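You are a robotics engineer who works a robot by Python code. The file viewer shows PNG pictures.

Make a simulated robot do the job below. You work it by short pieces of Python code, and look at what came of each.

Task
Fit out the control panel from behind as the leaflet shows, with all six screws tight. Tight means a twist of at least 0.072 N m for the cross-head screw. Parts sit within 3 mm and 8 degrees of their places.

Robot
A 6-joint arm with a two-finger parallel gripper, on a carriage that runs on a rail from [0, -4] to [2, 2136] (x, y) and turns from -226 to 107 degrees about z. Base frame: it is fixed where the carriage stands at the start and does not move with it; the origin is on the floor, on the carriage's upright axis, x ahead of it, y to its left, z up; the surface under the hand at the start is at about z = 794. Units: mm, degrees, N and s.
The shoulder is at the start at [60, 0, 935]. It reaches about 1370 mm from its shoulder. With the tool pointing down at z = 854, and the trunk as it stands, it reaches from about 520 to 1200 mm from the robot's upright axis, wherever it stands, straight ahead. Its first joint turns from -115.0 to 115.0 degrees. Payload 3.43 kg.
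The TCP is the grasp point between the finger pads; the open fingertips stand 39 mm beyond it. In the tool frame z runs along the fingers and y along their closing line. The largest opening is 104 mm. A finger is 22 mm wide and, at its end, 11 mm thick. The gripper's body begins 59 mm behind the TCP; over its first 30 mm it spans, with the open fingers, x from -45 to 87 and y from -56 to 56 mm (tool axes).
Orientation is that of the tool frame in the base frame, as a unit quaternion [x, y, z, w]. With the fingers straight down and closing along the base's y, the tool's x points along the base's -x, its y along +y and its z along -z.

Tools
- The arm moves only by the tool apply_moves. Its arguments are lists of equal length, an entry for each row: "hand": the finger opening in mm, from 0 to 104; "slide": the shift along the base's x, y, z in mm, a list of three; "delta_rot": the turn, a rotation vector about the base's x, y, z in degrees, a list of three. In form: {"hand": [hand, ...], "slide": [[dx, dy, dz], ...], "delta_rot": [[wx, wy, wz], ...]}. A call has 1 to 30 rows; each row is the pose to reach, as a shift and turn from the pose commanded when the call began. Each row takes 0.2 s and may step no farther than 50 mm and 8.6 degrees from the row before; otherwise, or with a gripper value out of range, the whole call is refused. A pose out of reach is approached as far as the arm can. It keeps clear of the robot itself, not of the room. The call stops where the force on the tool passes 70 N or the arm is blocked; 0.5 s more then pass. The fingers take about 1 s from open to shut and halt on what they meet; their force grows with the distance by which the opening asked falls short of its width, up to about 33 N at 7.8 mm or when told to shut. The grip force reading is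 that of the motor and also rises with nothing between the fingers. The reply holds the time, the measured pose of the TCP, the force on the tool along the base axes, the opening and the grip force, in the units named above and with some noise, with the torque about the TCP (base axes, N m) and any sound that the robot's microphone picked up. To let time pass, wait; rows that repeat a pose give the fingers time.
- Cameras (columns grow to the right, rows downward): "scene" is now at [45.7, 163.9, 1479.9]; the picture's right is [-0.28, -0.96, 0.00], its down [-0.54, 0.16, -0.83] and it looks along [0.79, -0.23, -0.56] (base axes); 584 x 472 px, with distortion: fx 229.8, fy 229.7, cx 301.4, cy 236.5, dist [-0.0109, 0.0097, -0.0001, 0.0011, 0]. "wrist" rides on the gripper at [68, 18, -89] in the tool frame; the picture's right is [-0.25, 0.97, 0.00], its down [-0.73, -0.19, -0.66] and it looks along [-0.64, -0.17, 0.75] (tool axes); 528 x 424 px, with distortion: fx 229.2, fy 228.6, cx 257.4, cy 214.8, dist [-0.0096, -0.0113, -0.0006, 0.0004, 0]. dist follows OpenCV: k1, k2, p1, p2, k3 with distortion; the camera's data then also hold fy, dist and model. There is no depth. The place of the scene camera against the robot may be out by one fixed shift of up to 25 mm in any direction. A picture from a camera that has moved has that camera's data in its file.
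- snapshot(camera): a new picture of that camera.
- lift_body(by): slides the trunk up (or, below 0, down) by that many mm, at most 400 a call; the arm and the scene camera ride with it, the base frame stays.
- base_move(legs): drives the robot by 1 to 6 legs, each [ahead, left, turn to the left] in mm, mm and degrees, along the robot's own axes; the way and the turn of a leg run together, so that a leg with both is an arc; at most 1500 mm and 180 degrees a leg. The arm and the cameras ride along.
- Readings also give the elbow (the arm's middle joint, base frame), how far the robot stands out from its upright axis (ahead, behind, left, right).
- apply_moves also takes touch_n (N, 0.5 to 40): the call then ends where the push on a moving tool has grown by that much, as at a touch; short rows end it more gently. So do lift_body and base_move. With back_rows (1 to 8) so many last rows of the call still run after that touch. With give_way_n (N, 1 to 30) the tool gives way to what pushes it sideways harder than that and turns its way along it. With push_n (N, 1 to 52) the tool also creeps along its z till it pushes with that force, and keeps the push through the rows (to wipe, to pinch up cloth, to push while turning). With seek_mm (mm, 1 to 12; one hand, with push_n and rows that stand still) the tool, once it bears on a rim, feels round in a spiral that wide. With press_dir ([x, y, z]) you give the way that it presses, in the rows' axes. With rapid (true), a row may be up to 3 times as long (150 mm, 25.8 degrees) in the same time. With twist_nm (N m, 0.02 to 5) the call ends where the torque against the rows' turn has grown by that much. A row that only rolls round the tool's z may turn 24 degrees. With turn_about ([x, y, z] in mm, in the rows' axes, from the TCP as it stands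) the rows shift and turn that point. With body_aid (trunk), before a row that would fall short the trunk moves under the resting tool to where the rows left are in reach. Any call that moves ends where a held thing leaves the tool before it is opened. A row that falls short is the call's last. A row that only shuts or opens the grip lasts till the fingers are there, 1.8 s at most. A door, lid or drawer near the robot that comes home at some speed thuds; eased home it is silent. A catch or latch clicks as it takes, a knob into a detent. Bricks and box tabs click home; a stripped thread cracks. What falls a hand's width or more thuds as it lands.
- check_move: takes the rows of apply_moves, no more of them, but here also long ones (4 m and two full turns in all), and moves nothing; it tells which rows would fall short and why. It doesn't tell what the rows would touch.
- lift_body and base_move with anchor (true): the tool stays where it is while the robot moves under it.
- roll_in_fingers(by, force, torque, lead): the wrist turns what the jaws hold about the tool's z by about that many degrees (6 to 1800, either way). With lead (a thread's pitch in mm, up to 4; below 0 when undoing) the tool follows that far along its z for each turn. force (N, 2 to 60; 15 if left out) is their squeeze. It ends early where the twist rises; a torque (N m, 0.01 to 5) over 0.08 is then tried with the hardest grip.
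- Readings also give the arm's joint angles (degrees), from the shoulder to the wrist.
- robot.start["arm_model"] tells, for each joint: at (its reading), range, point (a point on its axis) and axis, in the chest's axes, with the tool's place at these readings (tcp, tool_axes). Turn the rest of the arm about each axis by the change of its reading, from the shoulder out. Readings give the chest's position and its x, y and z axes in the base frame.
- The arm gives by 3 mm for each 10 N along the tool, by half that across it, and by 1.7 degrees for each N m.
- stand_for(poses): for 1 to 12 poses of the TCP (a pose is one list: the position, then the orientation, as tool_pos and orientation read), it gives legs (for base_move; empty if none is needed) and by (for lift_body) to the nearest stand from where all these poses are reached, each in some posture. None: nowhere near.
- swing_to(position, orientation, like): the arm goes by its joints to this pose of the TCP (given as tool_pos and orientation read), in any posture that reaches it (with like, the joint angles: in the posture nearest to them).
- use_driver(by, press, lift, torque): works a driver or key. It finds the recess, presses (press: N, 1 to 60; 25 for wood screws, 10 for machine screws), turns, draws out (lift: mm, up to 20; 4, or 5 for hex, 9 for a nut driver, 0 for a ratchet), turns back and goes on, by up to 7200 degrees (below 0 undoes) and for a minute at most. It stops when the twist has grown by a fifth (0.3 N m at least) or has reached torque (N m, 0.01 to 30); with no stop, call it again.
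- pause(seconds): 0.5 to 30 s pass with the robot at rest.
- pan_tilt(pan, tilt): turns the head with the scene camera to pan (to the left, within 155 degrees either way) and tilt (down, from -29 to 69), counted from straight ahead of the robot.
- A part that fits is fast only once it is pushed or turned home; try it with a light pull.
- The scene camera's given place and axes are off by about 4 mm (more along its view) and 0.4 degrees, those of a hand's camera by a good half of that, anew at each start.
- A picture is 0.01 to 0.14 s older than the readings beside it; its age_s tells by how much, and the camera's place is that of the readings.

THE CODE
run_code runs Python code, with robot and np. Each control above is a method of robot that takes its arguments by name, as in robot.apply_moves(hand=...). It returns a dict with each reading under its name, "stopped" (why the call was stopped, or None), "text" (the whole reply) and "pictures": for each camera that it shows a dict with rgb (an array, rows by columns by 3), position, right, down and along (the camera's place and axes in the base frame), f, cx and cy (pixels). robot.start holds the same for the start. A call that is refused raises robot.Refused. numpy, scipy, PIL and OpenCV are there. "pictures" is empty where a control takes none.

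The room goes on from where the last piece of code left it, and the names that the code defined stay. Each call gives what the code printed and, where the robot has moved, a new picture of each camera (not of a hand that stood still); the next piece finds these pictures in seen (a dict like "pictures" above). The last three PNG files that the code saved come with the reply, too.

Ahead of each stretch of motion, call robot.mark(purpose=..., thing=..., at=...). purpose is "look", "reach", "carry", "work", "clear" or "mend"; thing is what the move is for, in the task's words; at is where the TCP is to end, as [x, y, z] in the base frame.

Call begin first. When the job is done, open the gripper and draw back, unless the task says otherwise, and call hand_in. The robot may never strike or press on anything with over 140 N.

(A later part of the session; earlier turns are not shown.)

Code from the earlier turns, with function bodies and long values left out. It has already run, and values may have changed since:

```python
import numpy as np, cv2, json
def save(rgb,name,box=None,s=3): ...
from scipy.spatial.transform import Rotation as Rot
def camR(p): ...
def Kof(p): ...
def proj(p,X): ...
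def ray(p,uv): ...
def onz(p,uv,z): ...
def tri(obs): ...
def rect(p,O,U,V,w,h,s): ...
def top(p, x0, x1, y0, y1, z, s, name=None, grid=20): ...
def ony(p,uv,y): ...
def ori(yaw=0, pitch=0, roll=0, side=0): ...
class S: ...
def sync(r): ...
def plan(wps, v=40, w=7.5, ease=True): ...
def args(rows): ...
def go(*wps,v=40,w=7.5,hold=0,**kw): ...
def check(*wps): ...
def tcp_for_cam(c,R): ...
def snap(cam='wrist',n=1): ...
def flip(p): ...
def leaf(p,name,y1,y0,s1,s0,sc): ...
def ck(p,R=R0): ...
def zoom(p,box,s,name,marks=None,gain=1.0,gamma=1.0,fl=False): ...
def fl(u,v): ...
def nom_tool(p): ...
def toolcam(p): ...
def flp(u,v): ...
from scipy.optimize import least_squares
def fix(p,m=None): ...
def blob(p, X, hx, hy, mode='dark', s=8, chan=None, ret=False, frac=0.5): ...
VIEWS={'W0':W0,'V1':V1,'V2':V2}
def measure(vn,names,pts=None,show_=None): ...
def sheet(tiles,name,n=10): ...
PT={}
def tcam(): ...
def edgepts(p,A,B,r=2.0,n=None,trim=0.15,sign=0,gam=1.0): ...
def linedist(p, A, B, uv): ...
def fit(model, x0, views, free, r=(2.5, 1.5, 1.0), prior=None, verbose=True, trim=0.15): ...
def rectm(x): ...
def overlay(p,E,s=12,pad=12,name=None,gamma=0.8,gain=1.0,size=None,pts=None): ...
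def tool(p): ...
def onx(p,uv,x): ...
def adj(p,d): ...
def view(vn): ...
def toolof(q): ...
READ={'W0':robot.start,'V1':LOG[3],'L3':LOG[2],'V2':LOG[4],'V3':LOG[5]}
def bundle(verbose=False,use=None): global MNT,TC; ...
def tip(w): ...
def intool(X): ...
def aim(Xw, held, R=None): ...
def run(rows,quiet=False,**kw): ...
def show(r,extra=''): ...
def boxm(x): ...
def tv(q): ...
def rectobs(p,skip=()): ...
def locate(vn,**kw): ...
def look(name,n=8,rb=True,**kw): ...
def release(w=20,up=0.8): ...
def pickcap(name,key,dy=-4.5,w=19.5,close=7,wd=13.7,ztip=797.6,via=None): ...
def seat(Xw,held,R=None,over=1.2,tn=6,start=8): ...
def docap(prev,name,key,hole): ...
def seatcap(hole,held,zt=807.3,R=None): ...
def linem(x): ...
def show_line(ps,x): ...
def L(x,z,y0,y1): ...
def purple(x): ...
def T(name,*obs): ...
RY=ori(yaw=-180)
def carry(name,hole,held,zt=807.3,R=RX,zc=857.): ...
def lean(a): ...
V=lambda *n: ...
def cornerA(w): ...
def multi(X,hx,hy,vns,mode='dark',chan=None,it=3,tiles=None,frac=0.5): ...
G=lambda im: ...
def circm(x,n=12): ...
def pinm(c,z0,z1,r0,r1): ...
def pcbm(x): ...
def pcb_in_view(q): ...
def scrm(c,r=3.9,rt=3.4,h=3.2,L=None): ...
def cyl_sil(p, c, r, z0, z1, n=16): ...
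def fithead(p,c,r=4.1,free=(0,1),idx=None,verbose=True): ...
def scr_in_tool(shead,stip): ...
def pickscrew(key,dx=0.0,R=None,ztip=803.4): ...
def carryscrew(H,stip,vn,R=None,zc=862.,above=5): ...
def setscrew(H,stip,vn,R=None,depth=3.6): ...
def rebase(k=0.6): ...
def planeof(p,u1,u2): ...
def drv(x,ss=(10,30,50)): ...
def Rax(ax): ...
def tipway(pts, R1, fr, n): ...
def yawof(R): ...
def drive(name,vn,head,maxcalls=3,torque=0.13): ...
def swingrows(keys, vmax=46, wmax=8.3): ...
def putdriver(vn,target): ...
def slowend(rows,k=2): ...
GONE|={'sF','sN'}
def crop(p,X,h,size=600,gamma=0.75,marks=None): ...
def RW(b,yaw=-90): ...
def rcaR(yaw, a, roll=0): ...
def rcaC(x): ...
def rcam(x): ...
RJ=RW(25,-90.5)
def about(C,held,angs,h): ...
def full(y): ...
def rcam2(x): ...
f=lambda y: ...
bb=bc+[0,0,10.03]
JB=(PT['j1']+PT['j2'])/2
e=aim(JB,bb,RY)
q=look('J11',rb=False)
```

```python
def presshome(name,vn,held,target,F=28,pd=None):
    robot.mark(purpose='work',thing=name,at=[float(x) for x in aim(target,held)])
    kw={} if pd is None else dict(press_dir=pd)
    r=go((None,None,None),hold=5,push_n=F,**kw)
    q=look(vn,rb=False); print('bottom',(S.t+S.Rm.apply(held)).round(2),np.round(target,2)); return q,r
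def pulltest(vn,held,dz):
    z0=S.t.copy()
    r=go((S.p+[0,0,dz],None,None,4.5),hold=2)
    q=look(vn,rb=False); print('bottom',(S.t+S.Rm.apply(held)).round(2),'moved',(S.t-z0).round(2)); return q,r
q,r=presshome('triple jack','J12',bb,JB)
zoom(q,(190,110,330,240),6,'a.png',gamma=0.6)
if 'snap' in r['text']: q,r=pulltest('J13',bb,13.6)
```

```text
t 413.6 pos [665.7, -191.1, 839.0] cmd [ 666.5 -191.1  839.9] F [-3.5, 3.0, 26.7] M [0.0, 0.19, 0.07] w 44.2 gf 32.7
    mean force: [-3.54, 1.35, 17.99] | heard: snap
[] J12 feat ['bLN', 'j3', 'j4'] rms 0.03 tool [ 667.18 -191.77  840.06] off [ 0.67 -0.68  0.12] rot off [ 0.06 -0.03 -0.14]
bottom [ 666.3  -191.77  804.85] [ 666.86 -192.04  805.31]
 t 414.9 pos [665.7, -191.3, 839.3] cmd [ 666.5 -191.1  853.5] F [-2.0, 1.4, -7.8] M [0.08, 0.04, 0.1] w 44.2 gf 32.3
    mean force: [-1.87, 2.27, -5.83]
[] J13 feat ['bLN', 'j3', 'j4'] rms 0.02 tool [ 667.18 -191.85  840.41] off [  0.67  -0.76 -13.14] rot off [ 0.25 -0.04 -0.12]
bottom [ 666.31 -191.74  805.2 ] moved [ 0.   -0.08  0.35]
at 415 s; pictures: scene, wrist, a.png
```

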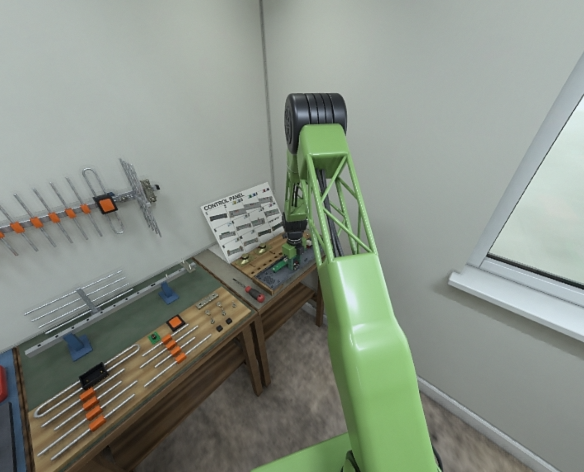

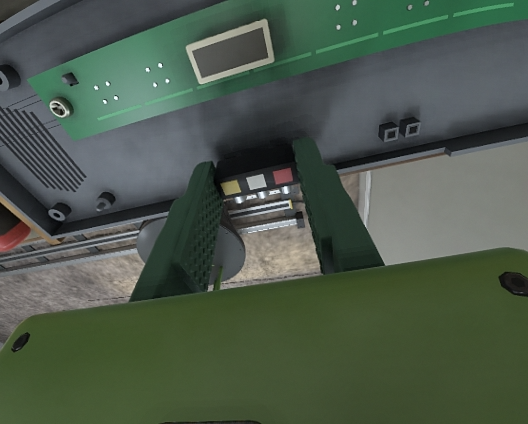

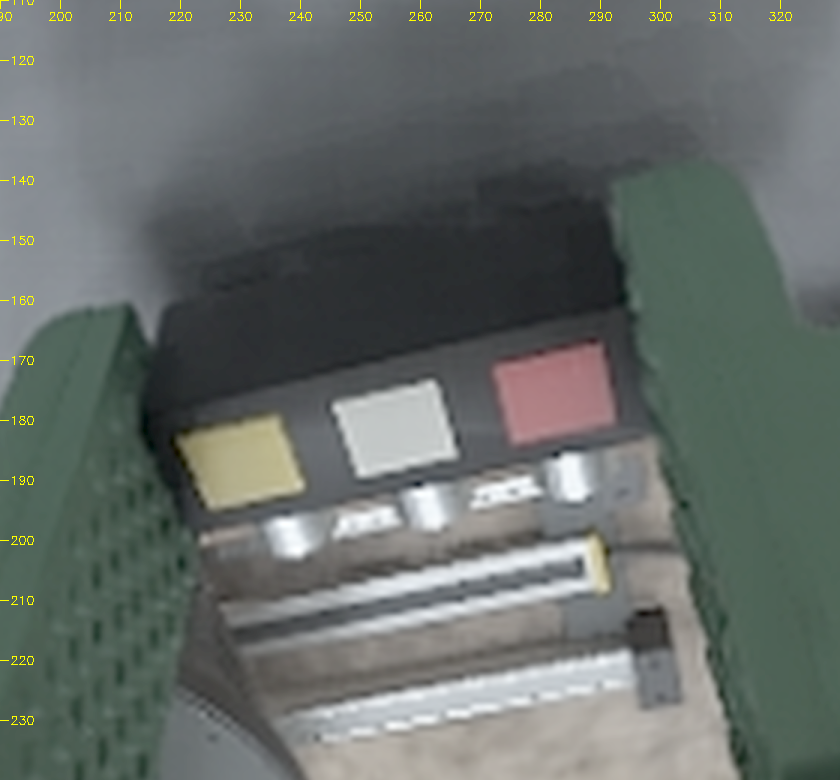

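```python
S.p=S.t+[0,0,2.3]; GONE|={'j1','j2'}
P0=[888,-493,792]
sheet([crop(view(n),P0,h,size=500,gamma=0.7) for n,h in (('J0',32),('J1',32),('J2',42),('J3',30),('V1',16),('D9',14))],'a.png',n=3)
```

```text
at 415 s; pictures: a.png
```

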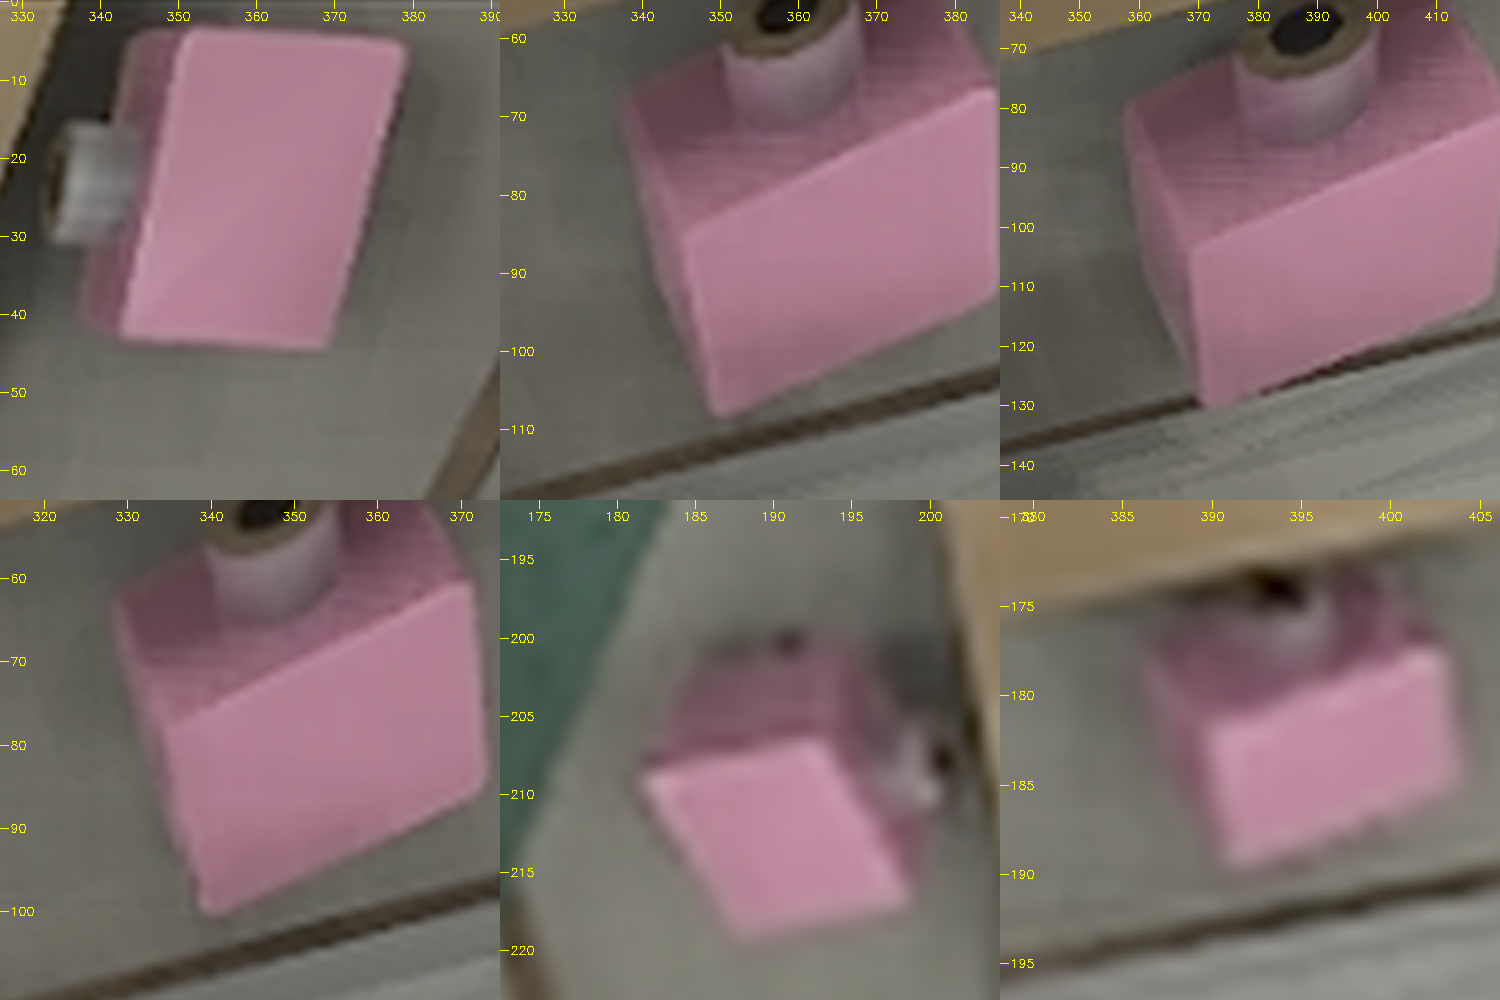

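```python
VV={n:view(n) for n in ('J0','J1','J2','J3','V1','D9')}
obs=[('J0',(-1,-1,1),(350.5,3.3)),('J0',(-1,1,1),(379.3,5.3)),('J0',(1,1,1),(369,44.5)),('J0',(1,-1,1),(342.5,43)),('J0',(-1,-1,-1),(344,4)),('J0',(1,-1,-1),(337.3,41)),
 ('J1',(1,-1,1),(345,85)),('J1',(-1,-1,1),(385,66.3)),('J1',(1,1,1),(349.5,108.7)),('J1',(1,-1,-1),(337.3,67.5)),
 ('J3',(1,-1,1),(334.5,77.5)),('J3',(-1,-1,1),(371,60)),('J3',(-1,1,1),(373.3,85.3)),('J3',(1,1,1),(339.3,100.8)),('J3',(1,-1,-1),(328.3,62.5)),
 ('V1',(1,1,1),(181.3,208.5)),('V1',(1,-1,1),(193,206.3)),('V1',(-1,-1,1),(198.7,217)),('V1',(-1,1,1),(187.5,219.3))]
f=lambda x:np.concatenate([proj(VV[n],rcaC(x)[k])[0]-u for n,k,u in obs])
s=least_squares(f,[888,-493,793,194,0,0,18,14,14]); xp=s.x; print(xp.round(2).tolist(),s.fun.round(1))
for k,v in rcaC(xp).items(): print(k,v.round(1))
sheet([overlay(VV[n],rcam(xp),size=500,pad=14) for n in ('J0','J1','J2','J3','V1','D9')],'a.png',n=3)
```

```text
[890.77, -489.32, 793.0, 193.88, 0.35, 0.18, 17.64, 15.67, 13.09] [ 0.2  0.  -0.1 -0.  -0.1 -0.5 -0.  -0.4  0.1  0.1 -0.4 -0.3 -0.9 -0.1
 -0.4 -0.4 -0.9  0.  -0.4  0.2  0.4  0.7  0.7  0.2  0.1  0.5  0.8  0.1
  0.4 -0.   0.4  0.   0.3 -0.1  0.3 -0.5  0.3 -0.6]
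(1, 1, 1) [ 884.1 -499.   799.6]
(1, 1, -1) [ 884.1 -499.1  786.5]
(1, -1, 1) [ 880.3 -483.8  799.5]
(1, -1, -1) [ 880.4 -483.9  786.4]
(-1, 1, 1) [ 901.2 -494.8  799.6]
(-1, 1, -1) [ 901.2 -494.8  786.5]
(-1, -1, 1) [ 897.4 -479.6  799.5]
(-1, -1, -1) [ 897.5 -479.6  786.4]
at 415 s; pictures: a.png
```

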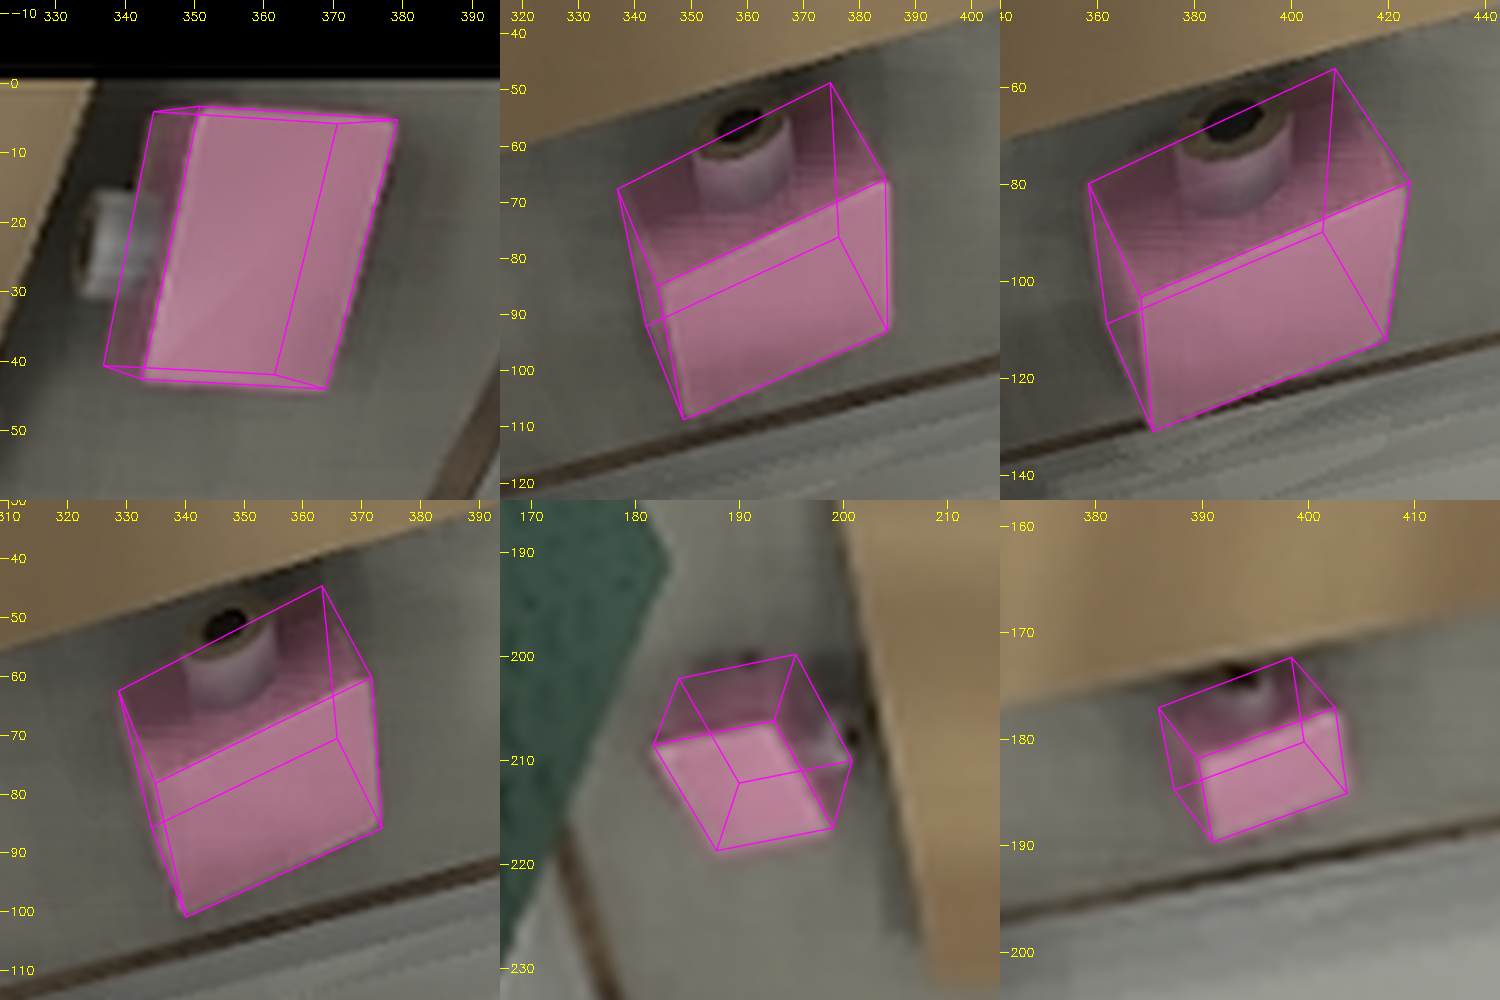

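```python
print(onz(VV['J2'],[[100,141],[300,80],[400,53],[500,26]],794.2).round(1))
print(onz(VV['J1'],[[136,116],[300,68.5],[360,51],[468,20]],794.2).round(1))
for k in PT: 
    if k.startswith('lf'): print(k,PT[k].round(1))
RP=Rot.from_euler('z',13.9,degrees=True)*RW(15); zt=RP.apply([0,0,1])
gp=np.array(xp[:3])-RP.apply([3,0,19.8]); pre=gp-30*zt; print(gp,pre)
RPf=Rot.from_euler('z',90,degrees=True)*RW(15)
wps=[(S.p+[0,0,-2],None,53),(S.p+[0,0,24],None,53,13),([765,-330,885],ori(yaw=-135),40),([872,-455,868],Rot.from_euler('z',8,degrees=True)*RW(13),26),(pre,RP,26,15)]
check(*wps)
check(*wps,(gp,RP,None),([800,-400,880],Rot.from_euler('z',50,degrees=True)*RW(15),None),([660,-272,831],RPf,None))
zoom(VV['J2'],(250,0,528,140),4,'a.png',marks=proj(VV['J2'],[[880,-473,794.2],[900,-473,794.2],[920,-473,794.2]]));
```

```text
[[ 777.6 -471.1  794.2]
 [ 857.4 -471.   794.2]
 [ 889.3 -471.5  794.2]
 [ 919.4 -470.5  794.2]]
[[ 778.1 -471.8  794.2]
 [ 861.4 -473.2  794.2]
 [ 887.5 -473.2  794.2]
 [ 931.3 -472.1  794.2]]
lf0 [ 959.1 -426.3  813.3]
lf1 [ 959.1 -334.6  814. ]
lf2 [ 971.3 -334.7  836.3]
lf3 [ 971.1 -425.6  836. ]
lf4 [ 961.4 -385.   818.3]
lf5 [ 967.5 -403.5  827.8]
[ 890.23542033 -487.16217446  812.89715685] [ 888.37015256 -479.62497707  841.87493164]
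every row is in reach
every row is in reach
at 415 s; pictures: scene, wrist, a.png
```

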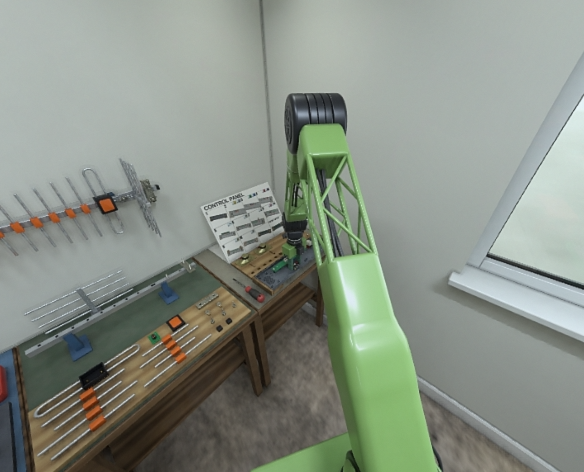

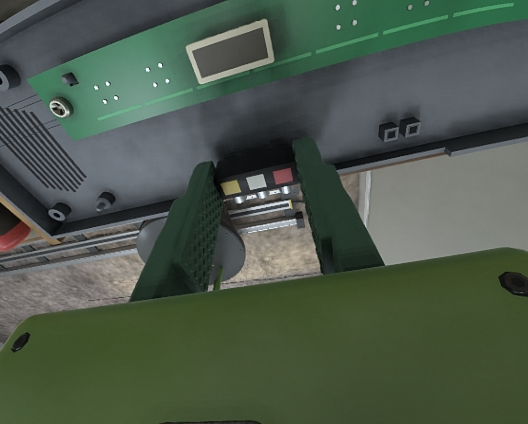

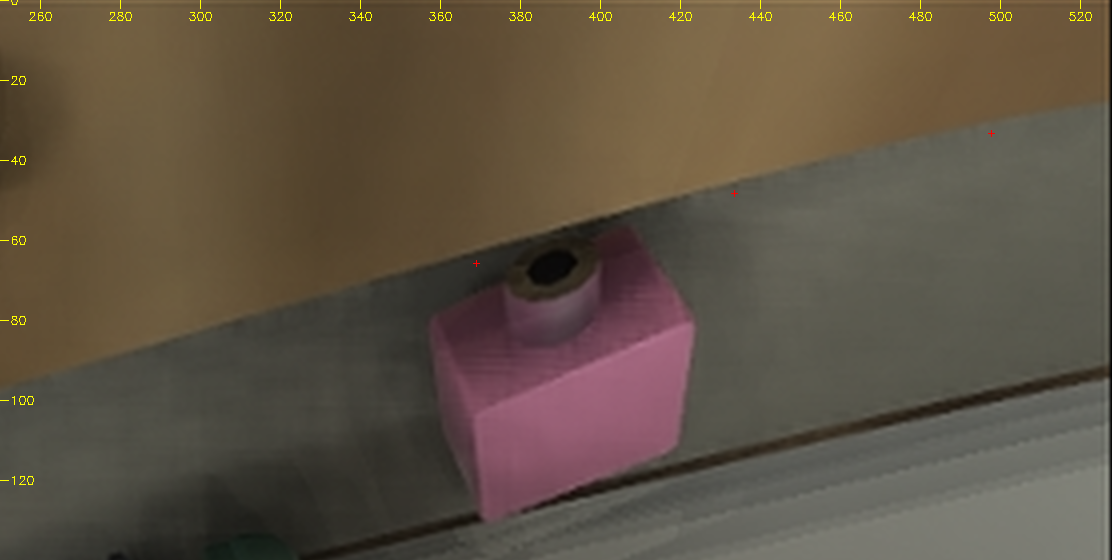

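```python
robot.mark(purpose='clear',thing='triple jack',at=[float(x) for x in S.p+[0,0,26]])
r=go((S.p+[0,0,-2],None,53),(S.p+[0,0,26],None,53,14),quiet=True)
robot.mark(purpose='reach',thing='pink jack',at=[float(x) for x in gp])
r=go(*wps[2:],v=45)
q=look('Q0')
x1=fit(rcam,xp,[(q,[0,2,6,10,3])],[0,1,3]); print(intool(x1[:3]))
overlay(q,rcam(x1),size=700,pad=25,name='a.png',gamma=0.65)
```

```text
t 420.0 pos [888.4, -479.2, 840.7] cmd [ 888.4 -479.6  841.9] F [0.9, -0.4, -0.6] M [0.01, -0.01, 0.01] w 26.4 gf 0.0
[] Q0 feat [] rms None tool [ 888.27 -479.36  840.73] off [-0.1   0.26 -1.15] rot off [ 0.17  0.05 -0.32]
fit [889.76, -488.7, 793.0, 194.51, 0.35, 0.18, 17.64, 15.67, 13.09] rms 0.27 n 82
[ 3.10154485 -0.74124007 48.55356021]
at 420 s; pictures: scene, wrist, a.png
```

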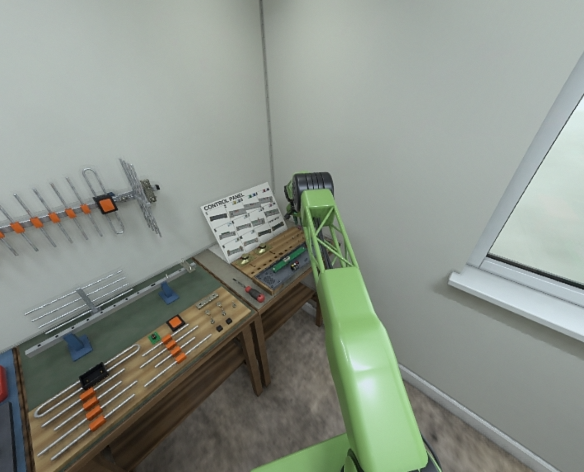

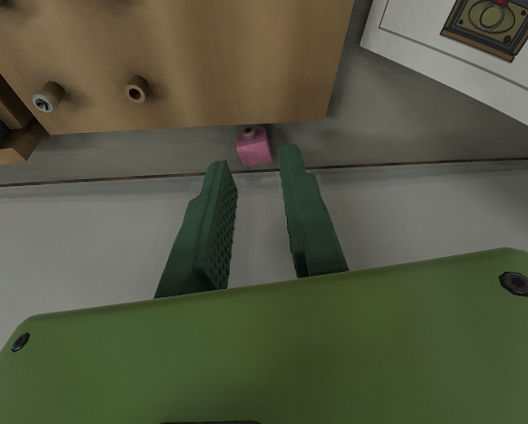

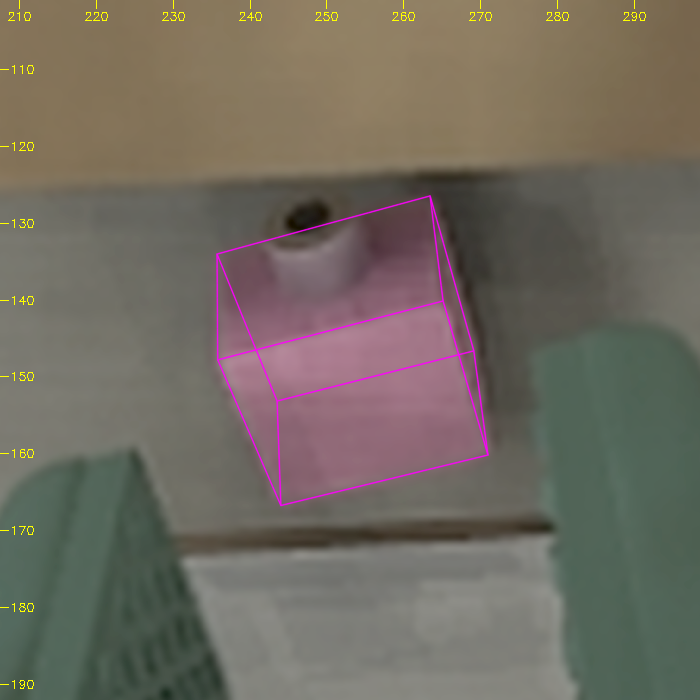

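```python
d=S.Rm.apply(intool(x1[:3])-[3,0,19.8]); g=S.p+d
r=go((g-8*zt,S.R,26,8),(g,S.R,26,3),touch_n=3)
q=look('Q1',rb=False)
x2=fit(rcam,x1,[(q,[0,2,6,10,3])],[0,1,3]); print(intool(x2[:3]))
overlay(q,rcam(x2),size=700,pad=25,name='a.png',gamma=0.65)
```

```text
t 421.9 pos [889.6, -487.3, 814.6] cmd [ 889.3 -486.7  813.4] F [-0.2, -0.3, -0.2] M [0.0, -0.01, -0.04] w 26.4 gf 0.1
[] Q1 feat [] rms None tool [ 890.27 -486.51  814.38] off [0.98 0.18 1.02] rot off [ 0.03  0.02 -0.16]
fit [890.7, -489.08, 793.0, 195.07, 0.35, 0.18, 17.64, 15.67, 13.09] rms 0.3 n 79
[ 2.97237599 -0.17093675 21.33576036]
at 422 s; pictures: scene, wrist, a.png
```

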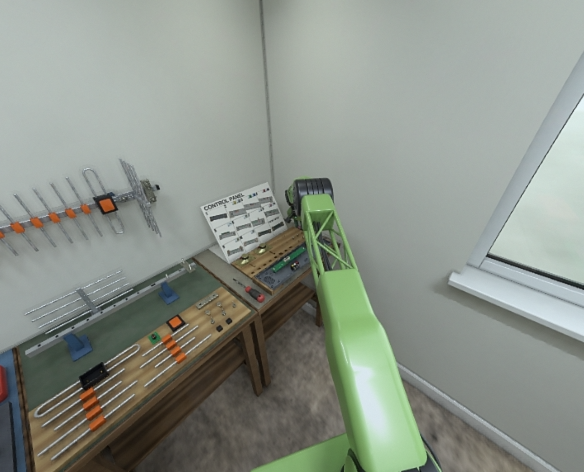

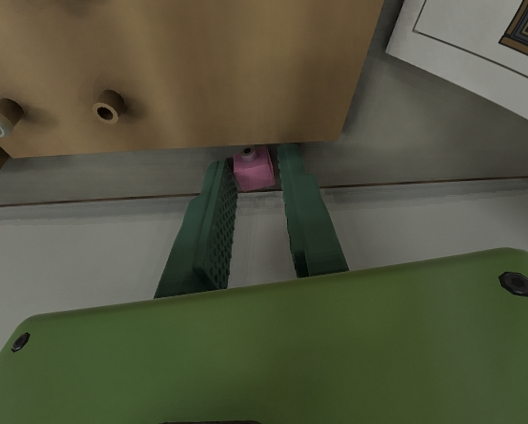

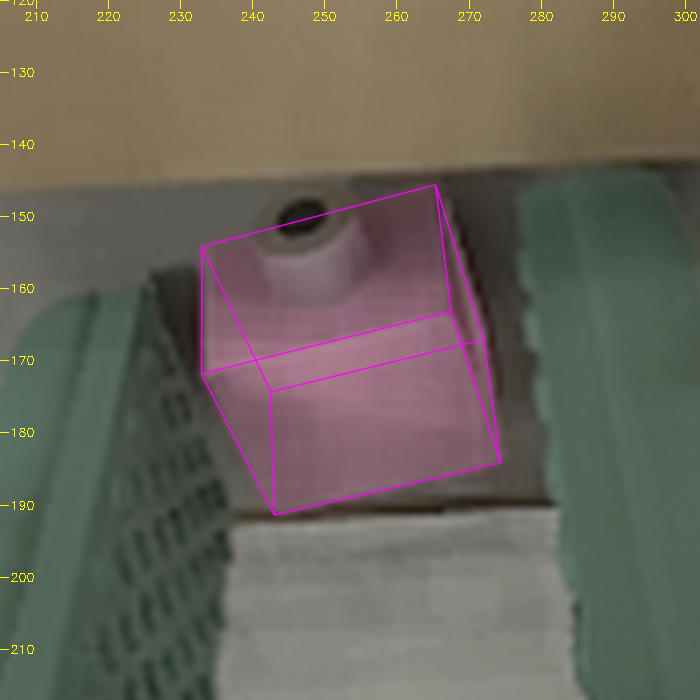

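```python
r=go((None,None,0))
q=look('Q2',rb=False)
x3=fit(rcam,x2,[(q,[0,2,3,10,9])],[0,1,3]); print(intool(x3[:3]))
overlay(q,rcam(x3),size=700,pad=25,name='a.png',gamma=0.65)
```

```text
t 422.4 pos [889.7, -487.3, 814.5] cmd [ 889.3 -486.7  813.4] F [0.4, 0.2, 0.5] M [-0.01, -0.01, -0.02] w 18.1 gf 33.2
    mean force: [0.12, 0.07, 0.22]
[] Q2 feat [] rms None tool [ 890.32 -486.51  814.28] off [1.03 0.18 0.92] rot off [ 0.03  0.02 -0.15]
fit [890.45, -490.06, 793.0, 191.06, 0.35, 0.18, 17.64, 15.67, 13.09] rms 0.49 n 57
[ 2.0968372  -0.69254579 21.46444683]
at 422 s; pictures: scene, wrist, a.png
```

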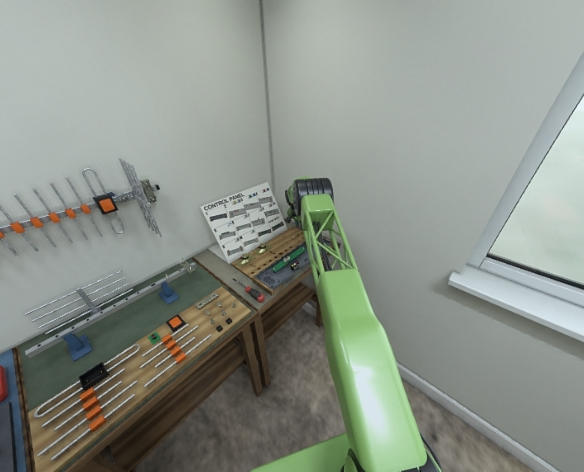

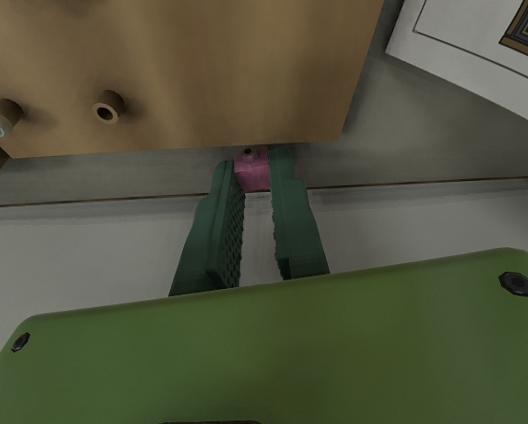

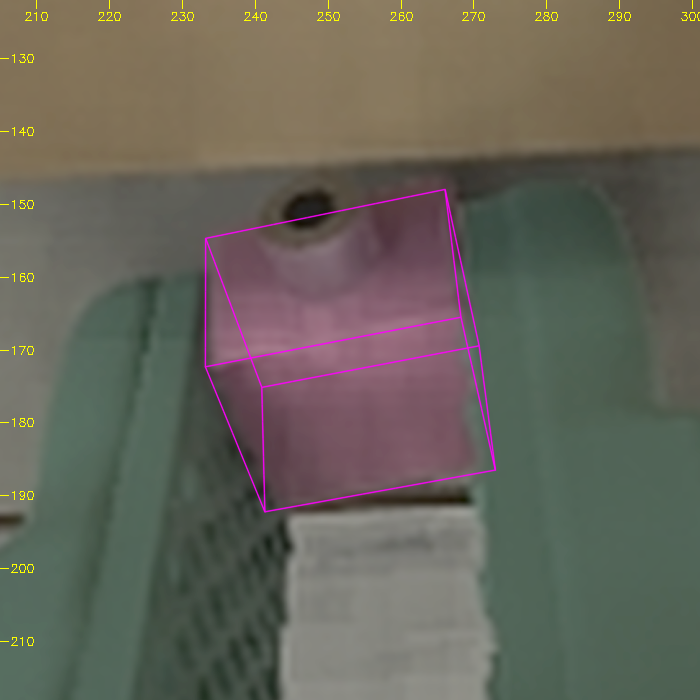

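```python
Rp_t=S.Rm.inv()*rcaR(*x2[3:6]); print(Rp_t.as_matrix().round(3))
Rp_t=RW(15.0).inv()*rcaR(180,0.35,0); print(Rp_t.as_matrix().round(3))
pc=np.array([2.55,0.05,21.4]); pb=pc+Rp_t.apply([0,0,-6.55])
JP=(PT['j3']+PT['j4'])/2
RPf=rcaR(-90,0,0)*Rp_t.inv(); print(RPf.as_matrix().round(3))
e=aim(JP,pb,RPf); print(e)
robot.mark(purpose='carry',thing='pink jack',at=[float(x) for x in e])
rz=lambda a:Rot.from_euler('z',a,degrees=True)
wps=[(S.p+[0,0,12],None,None,6),([872,-462,862],rz(18)*RW(15),None),([790,-385,886],rz(48)*RW(15),None),([690,-296,878],rz(84)*RW(15),None),(e+[2,-2,28],RPf,None),(e+[0,0,10],RPf,None,9)]
check(*wps)
r=go(*wps,v=42)
q=look('Q3')
print('bottom',S.t+S.Rm.apply(pb),JP)
zoom(q,(200,110,310,220),7,'a.png',gamma=0.6,marks=proj(q,[PT['j3'],PT['j4']]))
```

```text
[[-0.025 -0.968 -0.251]
 [-1.     0.026 -0.004]
 [ 0.01   0.25  -0.968]]
[[ 0.    -0.967 -0.253]
 [-1.    -0.    -0.   ]
 [ 0.     0.253 -0.967]]
[[-0.967 -0.     0.253]
 [-0.     1.     0.   ]
 [-0.253 -0.    -0.967]]
[ 660.89869756 -272.18075619  832.32046772]
every row is in reach
 t 426.3 pos [661.7, -271.3, 842.9] cmd [ 660.9 -272.2  842.3] F [0.3, -0.6, -0.1] M [0.01, 0.01, -0.04] w 18.1 gf 33.1
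[] Q3 feat ['bRR', 'bRN', 'e5', 'e2', 'e3', 'e4', 'e8'] rms 0.08 tool [ 661.89 -272.85  842.87] off [ 0.99 -0.67  0.55] rot off [-0.03 -0.05 -0.08]
bottom [ 664.86327799 -272.81628866  814.97555124] [ 664.86235914 -271.9373793   805.3364102 ]
at 426 s; pictures: scene, wrist, a.png
```

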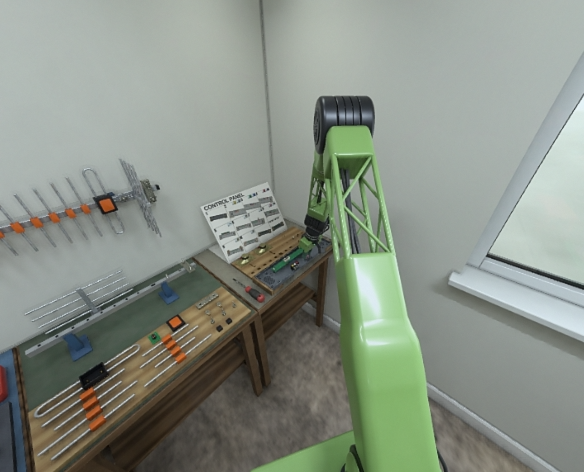

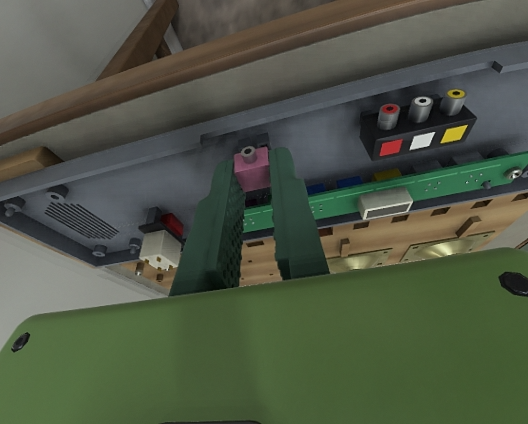

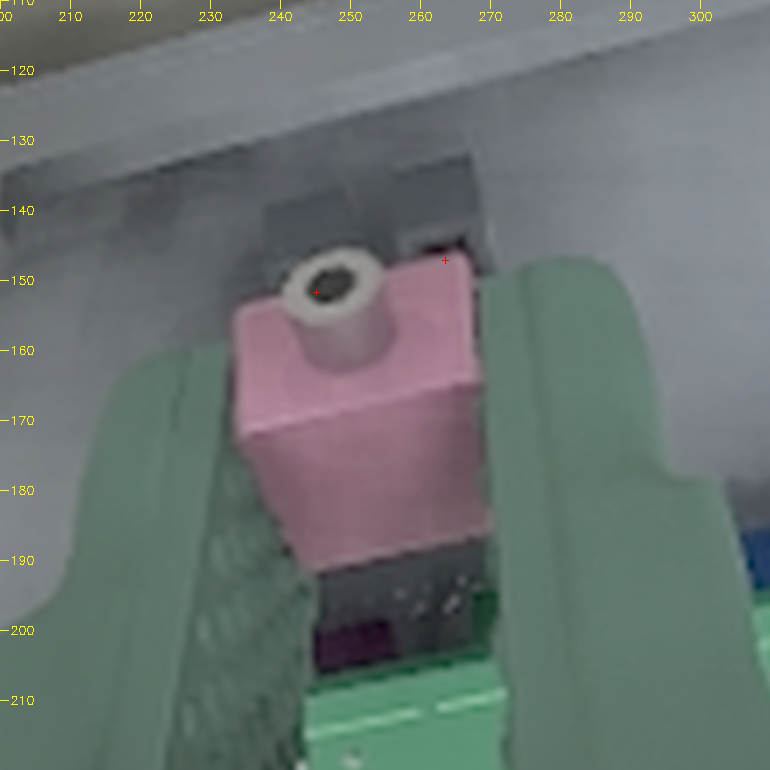

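```python
cW=S.t+S.Rm.apply(pc)
for D_,H_ in ((15.67,13.09),(16,13),(16,14)):
    x4=fit(rcam,[*cW,-90,0,0,18,D_,H_],[(q,[0,2,3])],[0,3],trim=0.1); print(intool(x4[:3]))
def postm(x):
    E=[]
    for dy in (5.5,-5.5):
        c=[x[0],x[1]+dy]
        E+=rectm([*c,805.3,0,x[2],x[2]])+rectm([*c,797.05,0,x[2],x[2]])+rectm([*c,805.3,0,3.8,3.8])
        E+=[(np.array([c[0]-x[2]/2,c[1]+s*x[2]/2,797.05]),np.array([c[0]-x[2]/2,c[1]+s*x[2]/2,805.3])) for s in (1,-1)]
    return E
overlay(q,postm([JP[0],JP[1],7.0])+rcam([*cW,-90,0,0,18,15.67,13.09]),size=900,pad=8,name='a.png',gamma=0.55);
```

```text
fit [664.98, -272.81, 821.53, -89.28, 0.0, 0.0, 18.0, 15.67, 13.09] rms 0.39 n 72
[ 2.4320481   0.05017328 21.43095366]
fit [665.05, -272.81, 821.53, -89.23, 0.0, 0.0, 18.0, 16.0, 13.0] rms 0.37 n 71
[ 2.36363636  0.05027378 21.44890668]
fit [664.66, -272.81, 821.53, -90.14, 0.0, 0.0, 18.0, 16.0, 14.0] rms 0.35 n 73
[ 2.73705257  0.04972521 21.35091253]
at 426 s; pictures: a.png
```

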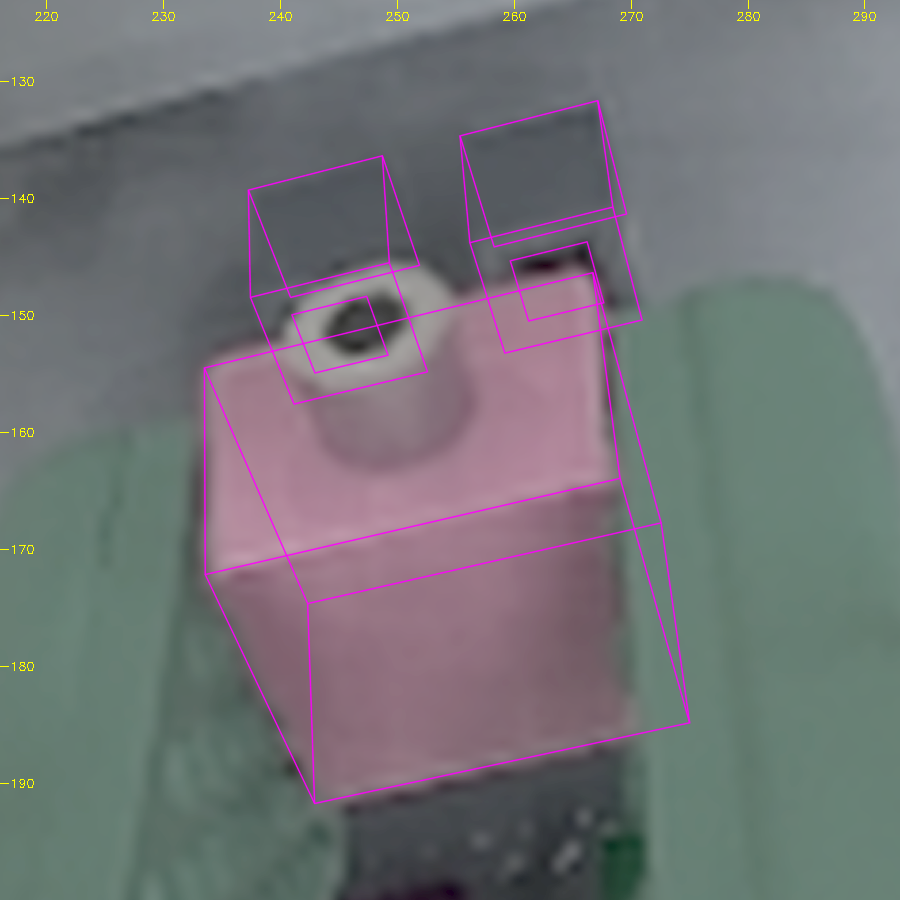

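```python
e=aim(JP,pb,RPf); print(e-S.p)
r=go((e+[0,0,7.5],RPf,None,2),(e+[0,0,-1],RPf,None,1.5),touch_n=6,hold=1)
q=look('Q4',rb=False)
print('bottom',S.t+S.Rm.apply(pb),JP)
zoom(q,(200,110,310,220),7,'a.png',gamma=0.6,marks=proj(q,[PT['j3'],PT['j4']]))
```

```text
[ 0.42272686  0.59245891 -9.41576075]
 t 428.2 pos [662.7, -271.3, 837.3] cmd [ 661.9 -272.   837.3] F [-0.5, -0.2, -0.6] M [0.01, 0.01, 0.0] w 18.1 gf 33.3
    stopped in row 7: the force on the tool changed by as much as was asked; the commanded pose now lies on the row's line, as far along as the tool got
[] Q4 feat ['bRR', 'bRN', 'e5', 'e2', 'e3', 'e8'] rms 0.13 tool [ 662.34 -271.85  837.61] off [0.43 0.14 0.34] rot off [-0.08 -0.07 -0.08]
bottom [ 665.32438014 -271.84143989  809.71170497] [ 664.86235914 -271.9373793   805.3364102 ]
at 428 s; pictures: scene, wrist, a.png
```

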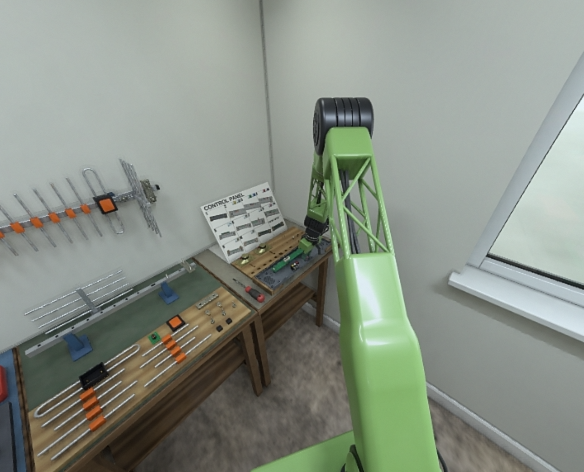

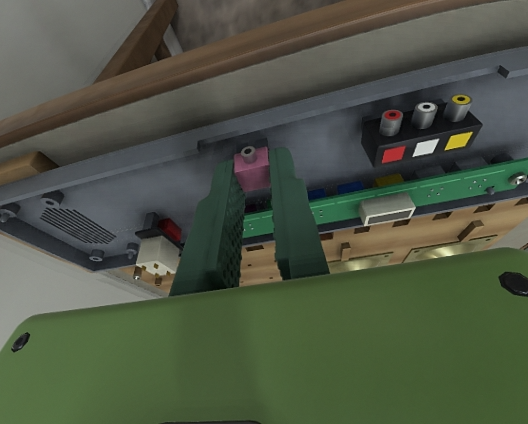

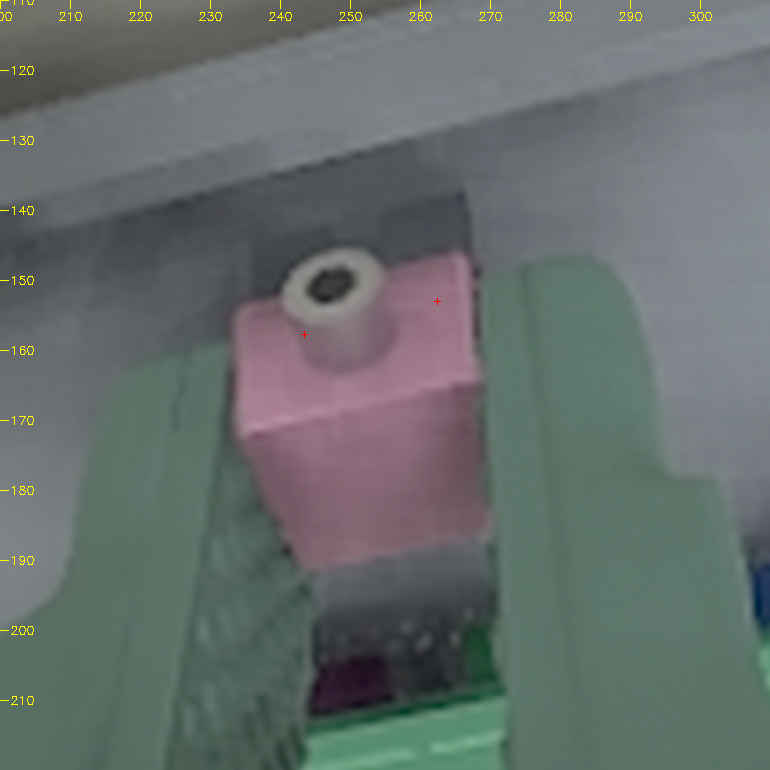

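```python
q,r=presshome('pink jack','Q5',pb,JP,F=27,pd=[0,0,-1])
zoom(q,(200,110,310,220),7,'a.png',gamma=0.6)
if 'snap' in r['text']: q,r=pulltest('Q6',pb,12.3)
```

```text
t 429.6 pos [662.5, -271.2, 831.8] cmd [ 662.1 -271.3  831.5] F [3.0, 0.1, 27.9] M [-0.01, -0.14, -0.02] w 18.1 gf 32.8
    mean force: [2.03, 0.03, 18.02] | heard: snap
[] Q5 feat ['bRR', 'bRN', 'e8'] rms 0.05 tool [ 661.94 -271.68  833.06] off [-0.14 -0.35  1.6 ] rot off [-0.26 -0.53 -0.07]
bottom [ 665.14 -271.77  805.19] [ 664.86 -271.94  805.34]
 t 430.7 pos [662.8, -271.3, 831.9] cmd [ 662.1 -271.3  843.8] F [-0.4, 0.1, -3.5] M [0.06, 0.01, 0.03] w 18.1 gf 32.4
    mean force: [0.13, 0.38, -3.23]
[] Q6 feat ['bRR', 'bRN', 'e8'] rms 0.07 tool [ 662.19 -272.01  833.26] off [  0.11  -0.68 -10.49] rot off [ 0.02  0.01 -0.03]
bottom [ 665.13 -271.95  805.36] moved [ 0.25 -0.33  0.21]
at 431 s; pictures: scene, wrist, a.png
```

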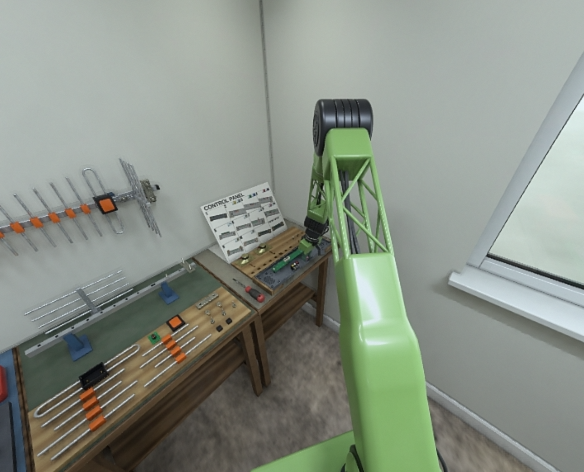

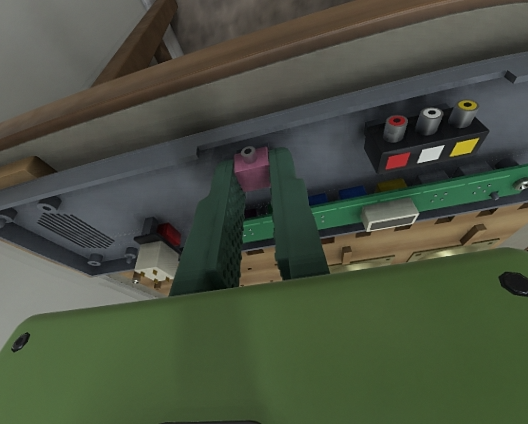

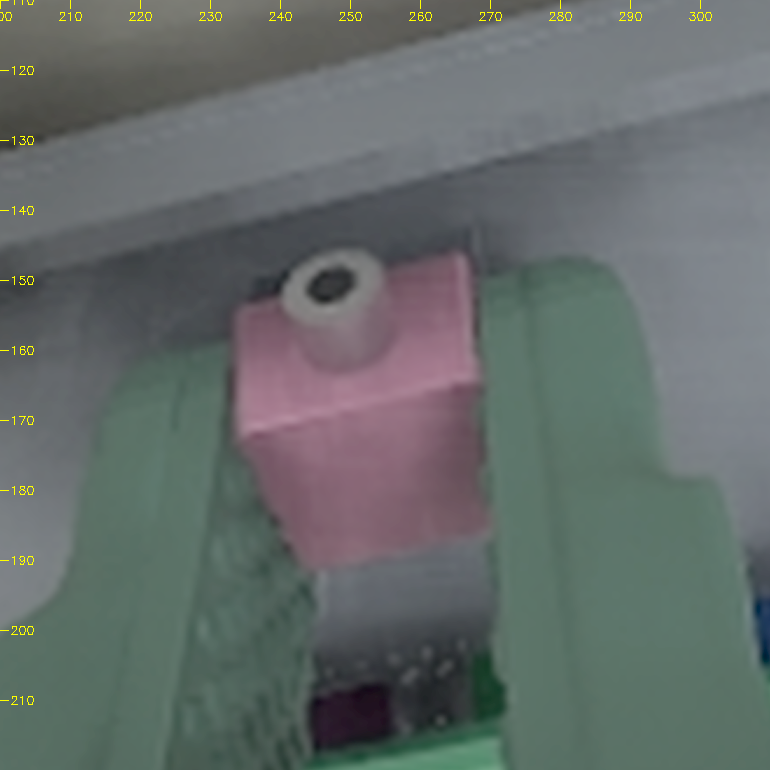

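```python
S.p=S.t+[0,0,1.2]; GONE|={'j3','j4'}
for n in VIEWS:
    try: p=view(n)
    except Exception as ex: continue
    o=[]
    for X in ([895,-82,815],[895,-196,815]):
        u=proj(p,[X])[0]
        o.append((u.round(0).tolist(),round(np.linalg.norm(p['position']-X))) if 20<u[0]<508 and 20<u[1]<270 else None)
    if any(o): print(n,o,p['position'].round(0))
```

```text
W0 [([294.0, 200.0], 410), ([232.0, 213.0], 425)] [ 641.  -82. 1136.]
V1 [None, ([425.0, 223.0], 352)] [ 701. -405. 1020.]
V3 [None, ([442.0, 114.0], 152)] [ 816. -139.  932.]
G1 [None, ([482.0, 138.0], 134)] [ 816. -138.  905.]
A1 [None, ([504.0, 171.0], 236)] [748. -75. 953.]
Gblue2 [None, ([451.0, 205.0], 155)] [ 816. -100.  907.]
Gblue1 [([456.0, 202.0], 154), None] [814.  12. 907.]
Ggreen [None, ([437.0, 251.0], 180)] [815. -63. 907.]
B0 [([363.0, 38.0], 124), ([356.0, 231.0], 179)] [855. -66. 931.]
B1 [([382.0, 38.0], 108), ([367.0, 248.0], 168)] [855. -66. 914.]
K11 [None, ([499.0, 198.0], 256)] [740. -48. 953.]
D0 [None, ([489.0, 148.0], 308)] [ 717.  -41. 1013.]
D1 [([354.0, 30.0], 354), None] [558.  10. 871.]
D2 [([364.0, 26.0], 318), None] [595.  13. 864.]
D3 [([353.0, 24.0], 351), None] [561.  12. 864.]
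D4 [([359.0, 26.0], 318), None] [595.  13. 861.]
D5 [([358.0, 39.0], 321), None] [593.  13. 873.]
D6 [None, ([413.0, 133.0], 341)] [ 743.  -51. 1084.]
D8 [None, ([455.0, 59.0], 317)] [ 763.  -63. 1071.]
Dr1 [None, ([407.0, 176.0], 353)] [ 668. -286. 1070.]
D10 [([356.0, 35.0], 321), None] [593.  13. 869.]
D11 [([357.0, 27.0], 319), None] [594.  11. 861.]
D12 [([357.0, 27.0], 319), None] [594.  12. 861.]
Q3 [([451.0, 262.0], 372), None] [ 580. -255.  911.]
Q4 [([453.0, 266.0], 370), None] [ 580. -254.  905.]
Q5 [([454.0, 269.0], 369), None] [ 579. -254.  900.]
Q6 [([454.0, 270.0], 369), None] [ 580. -255.  901.]
at 431 s; pictures: none, as the robot has not moved
```

```python
sheet([crop(view(n),X,h,size=500,gamma=0.75) for n,X,h in (('B0',[895,-82,810],90),('B0',[895,-196,810],70),('Gblue1',[895,-82,810],75),('V3',[895,-196,810],90),('Gblue2',[895,-196,810],75),('W0',[895,-140,810],70))],'a.png',n=3)
top(view('W0'),850,945,-260,-20,796,5,'b.png');
```

```text
at 431 s; pictures: a.png, b.png
```

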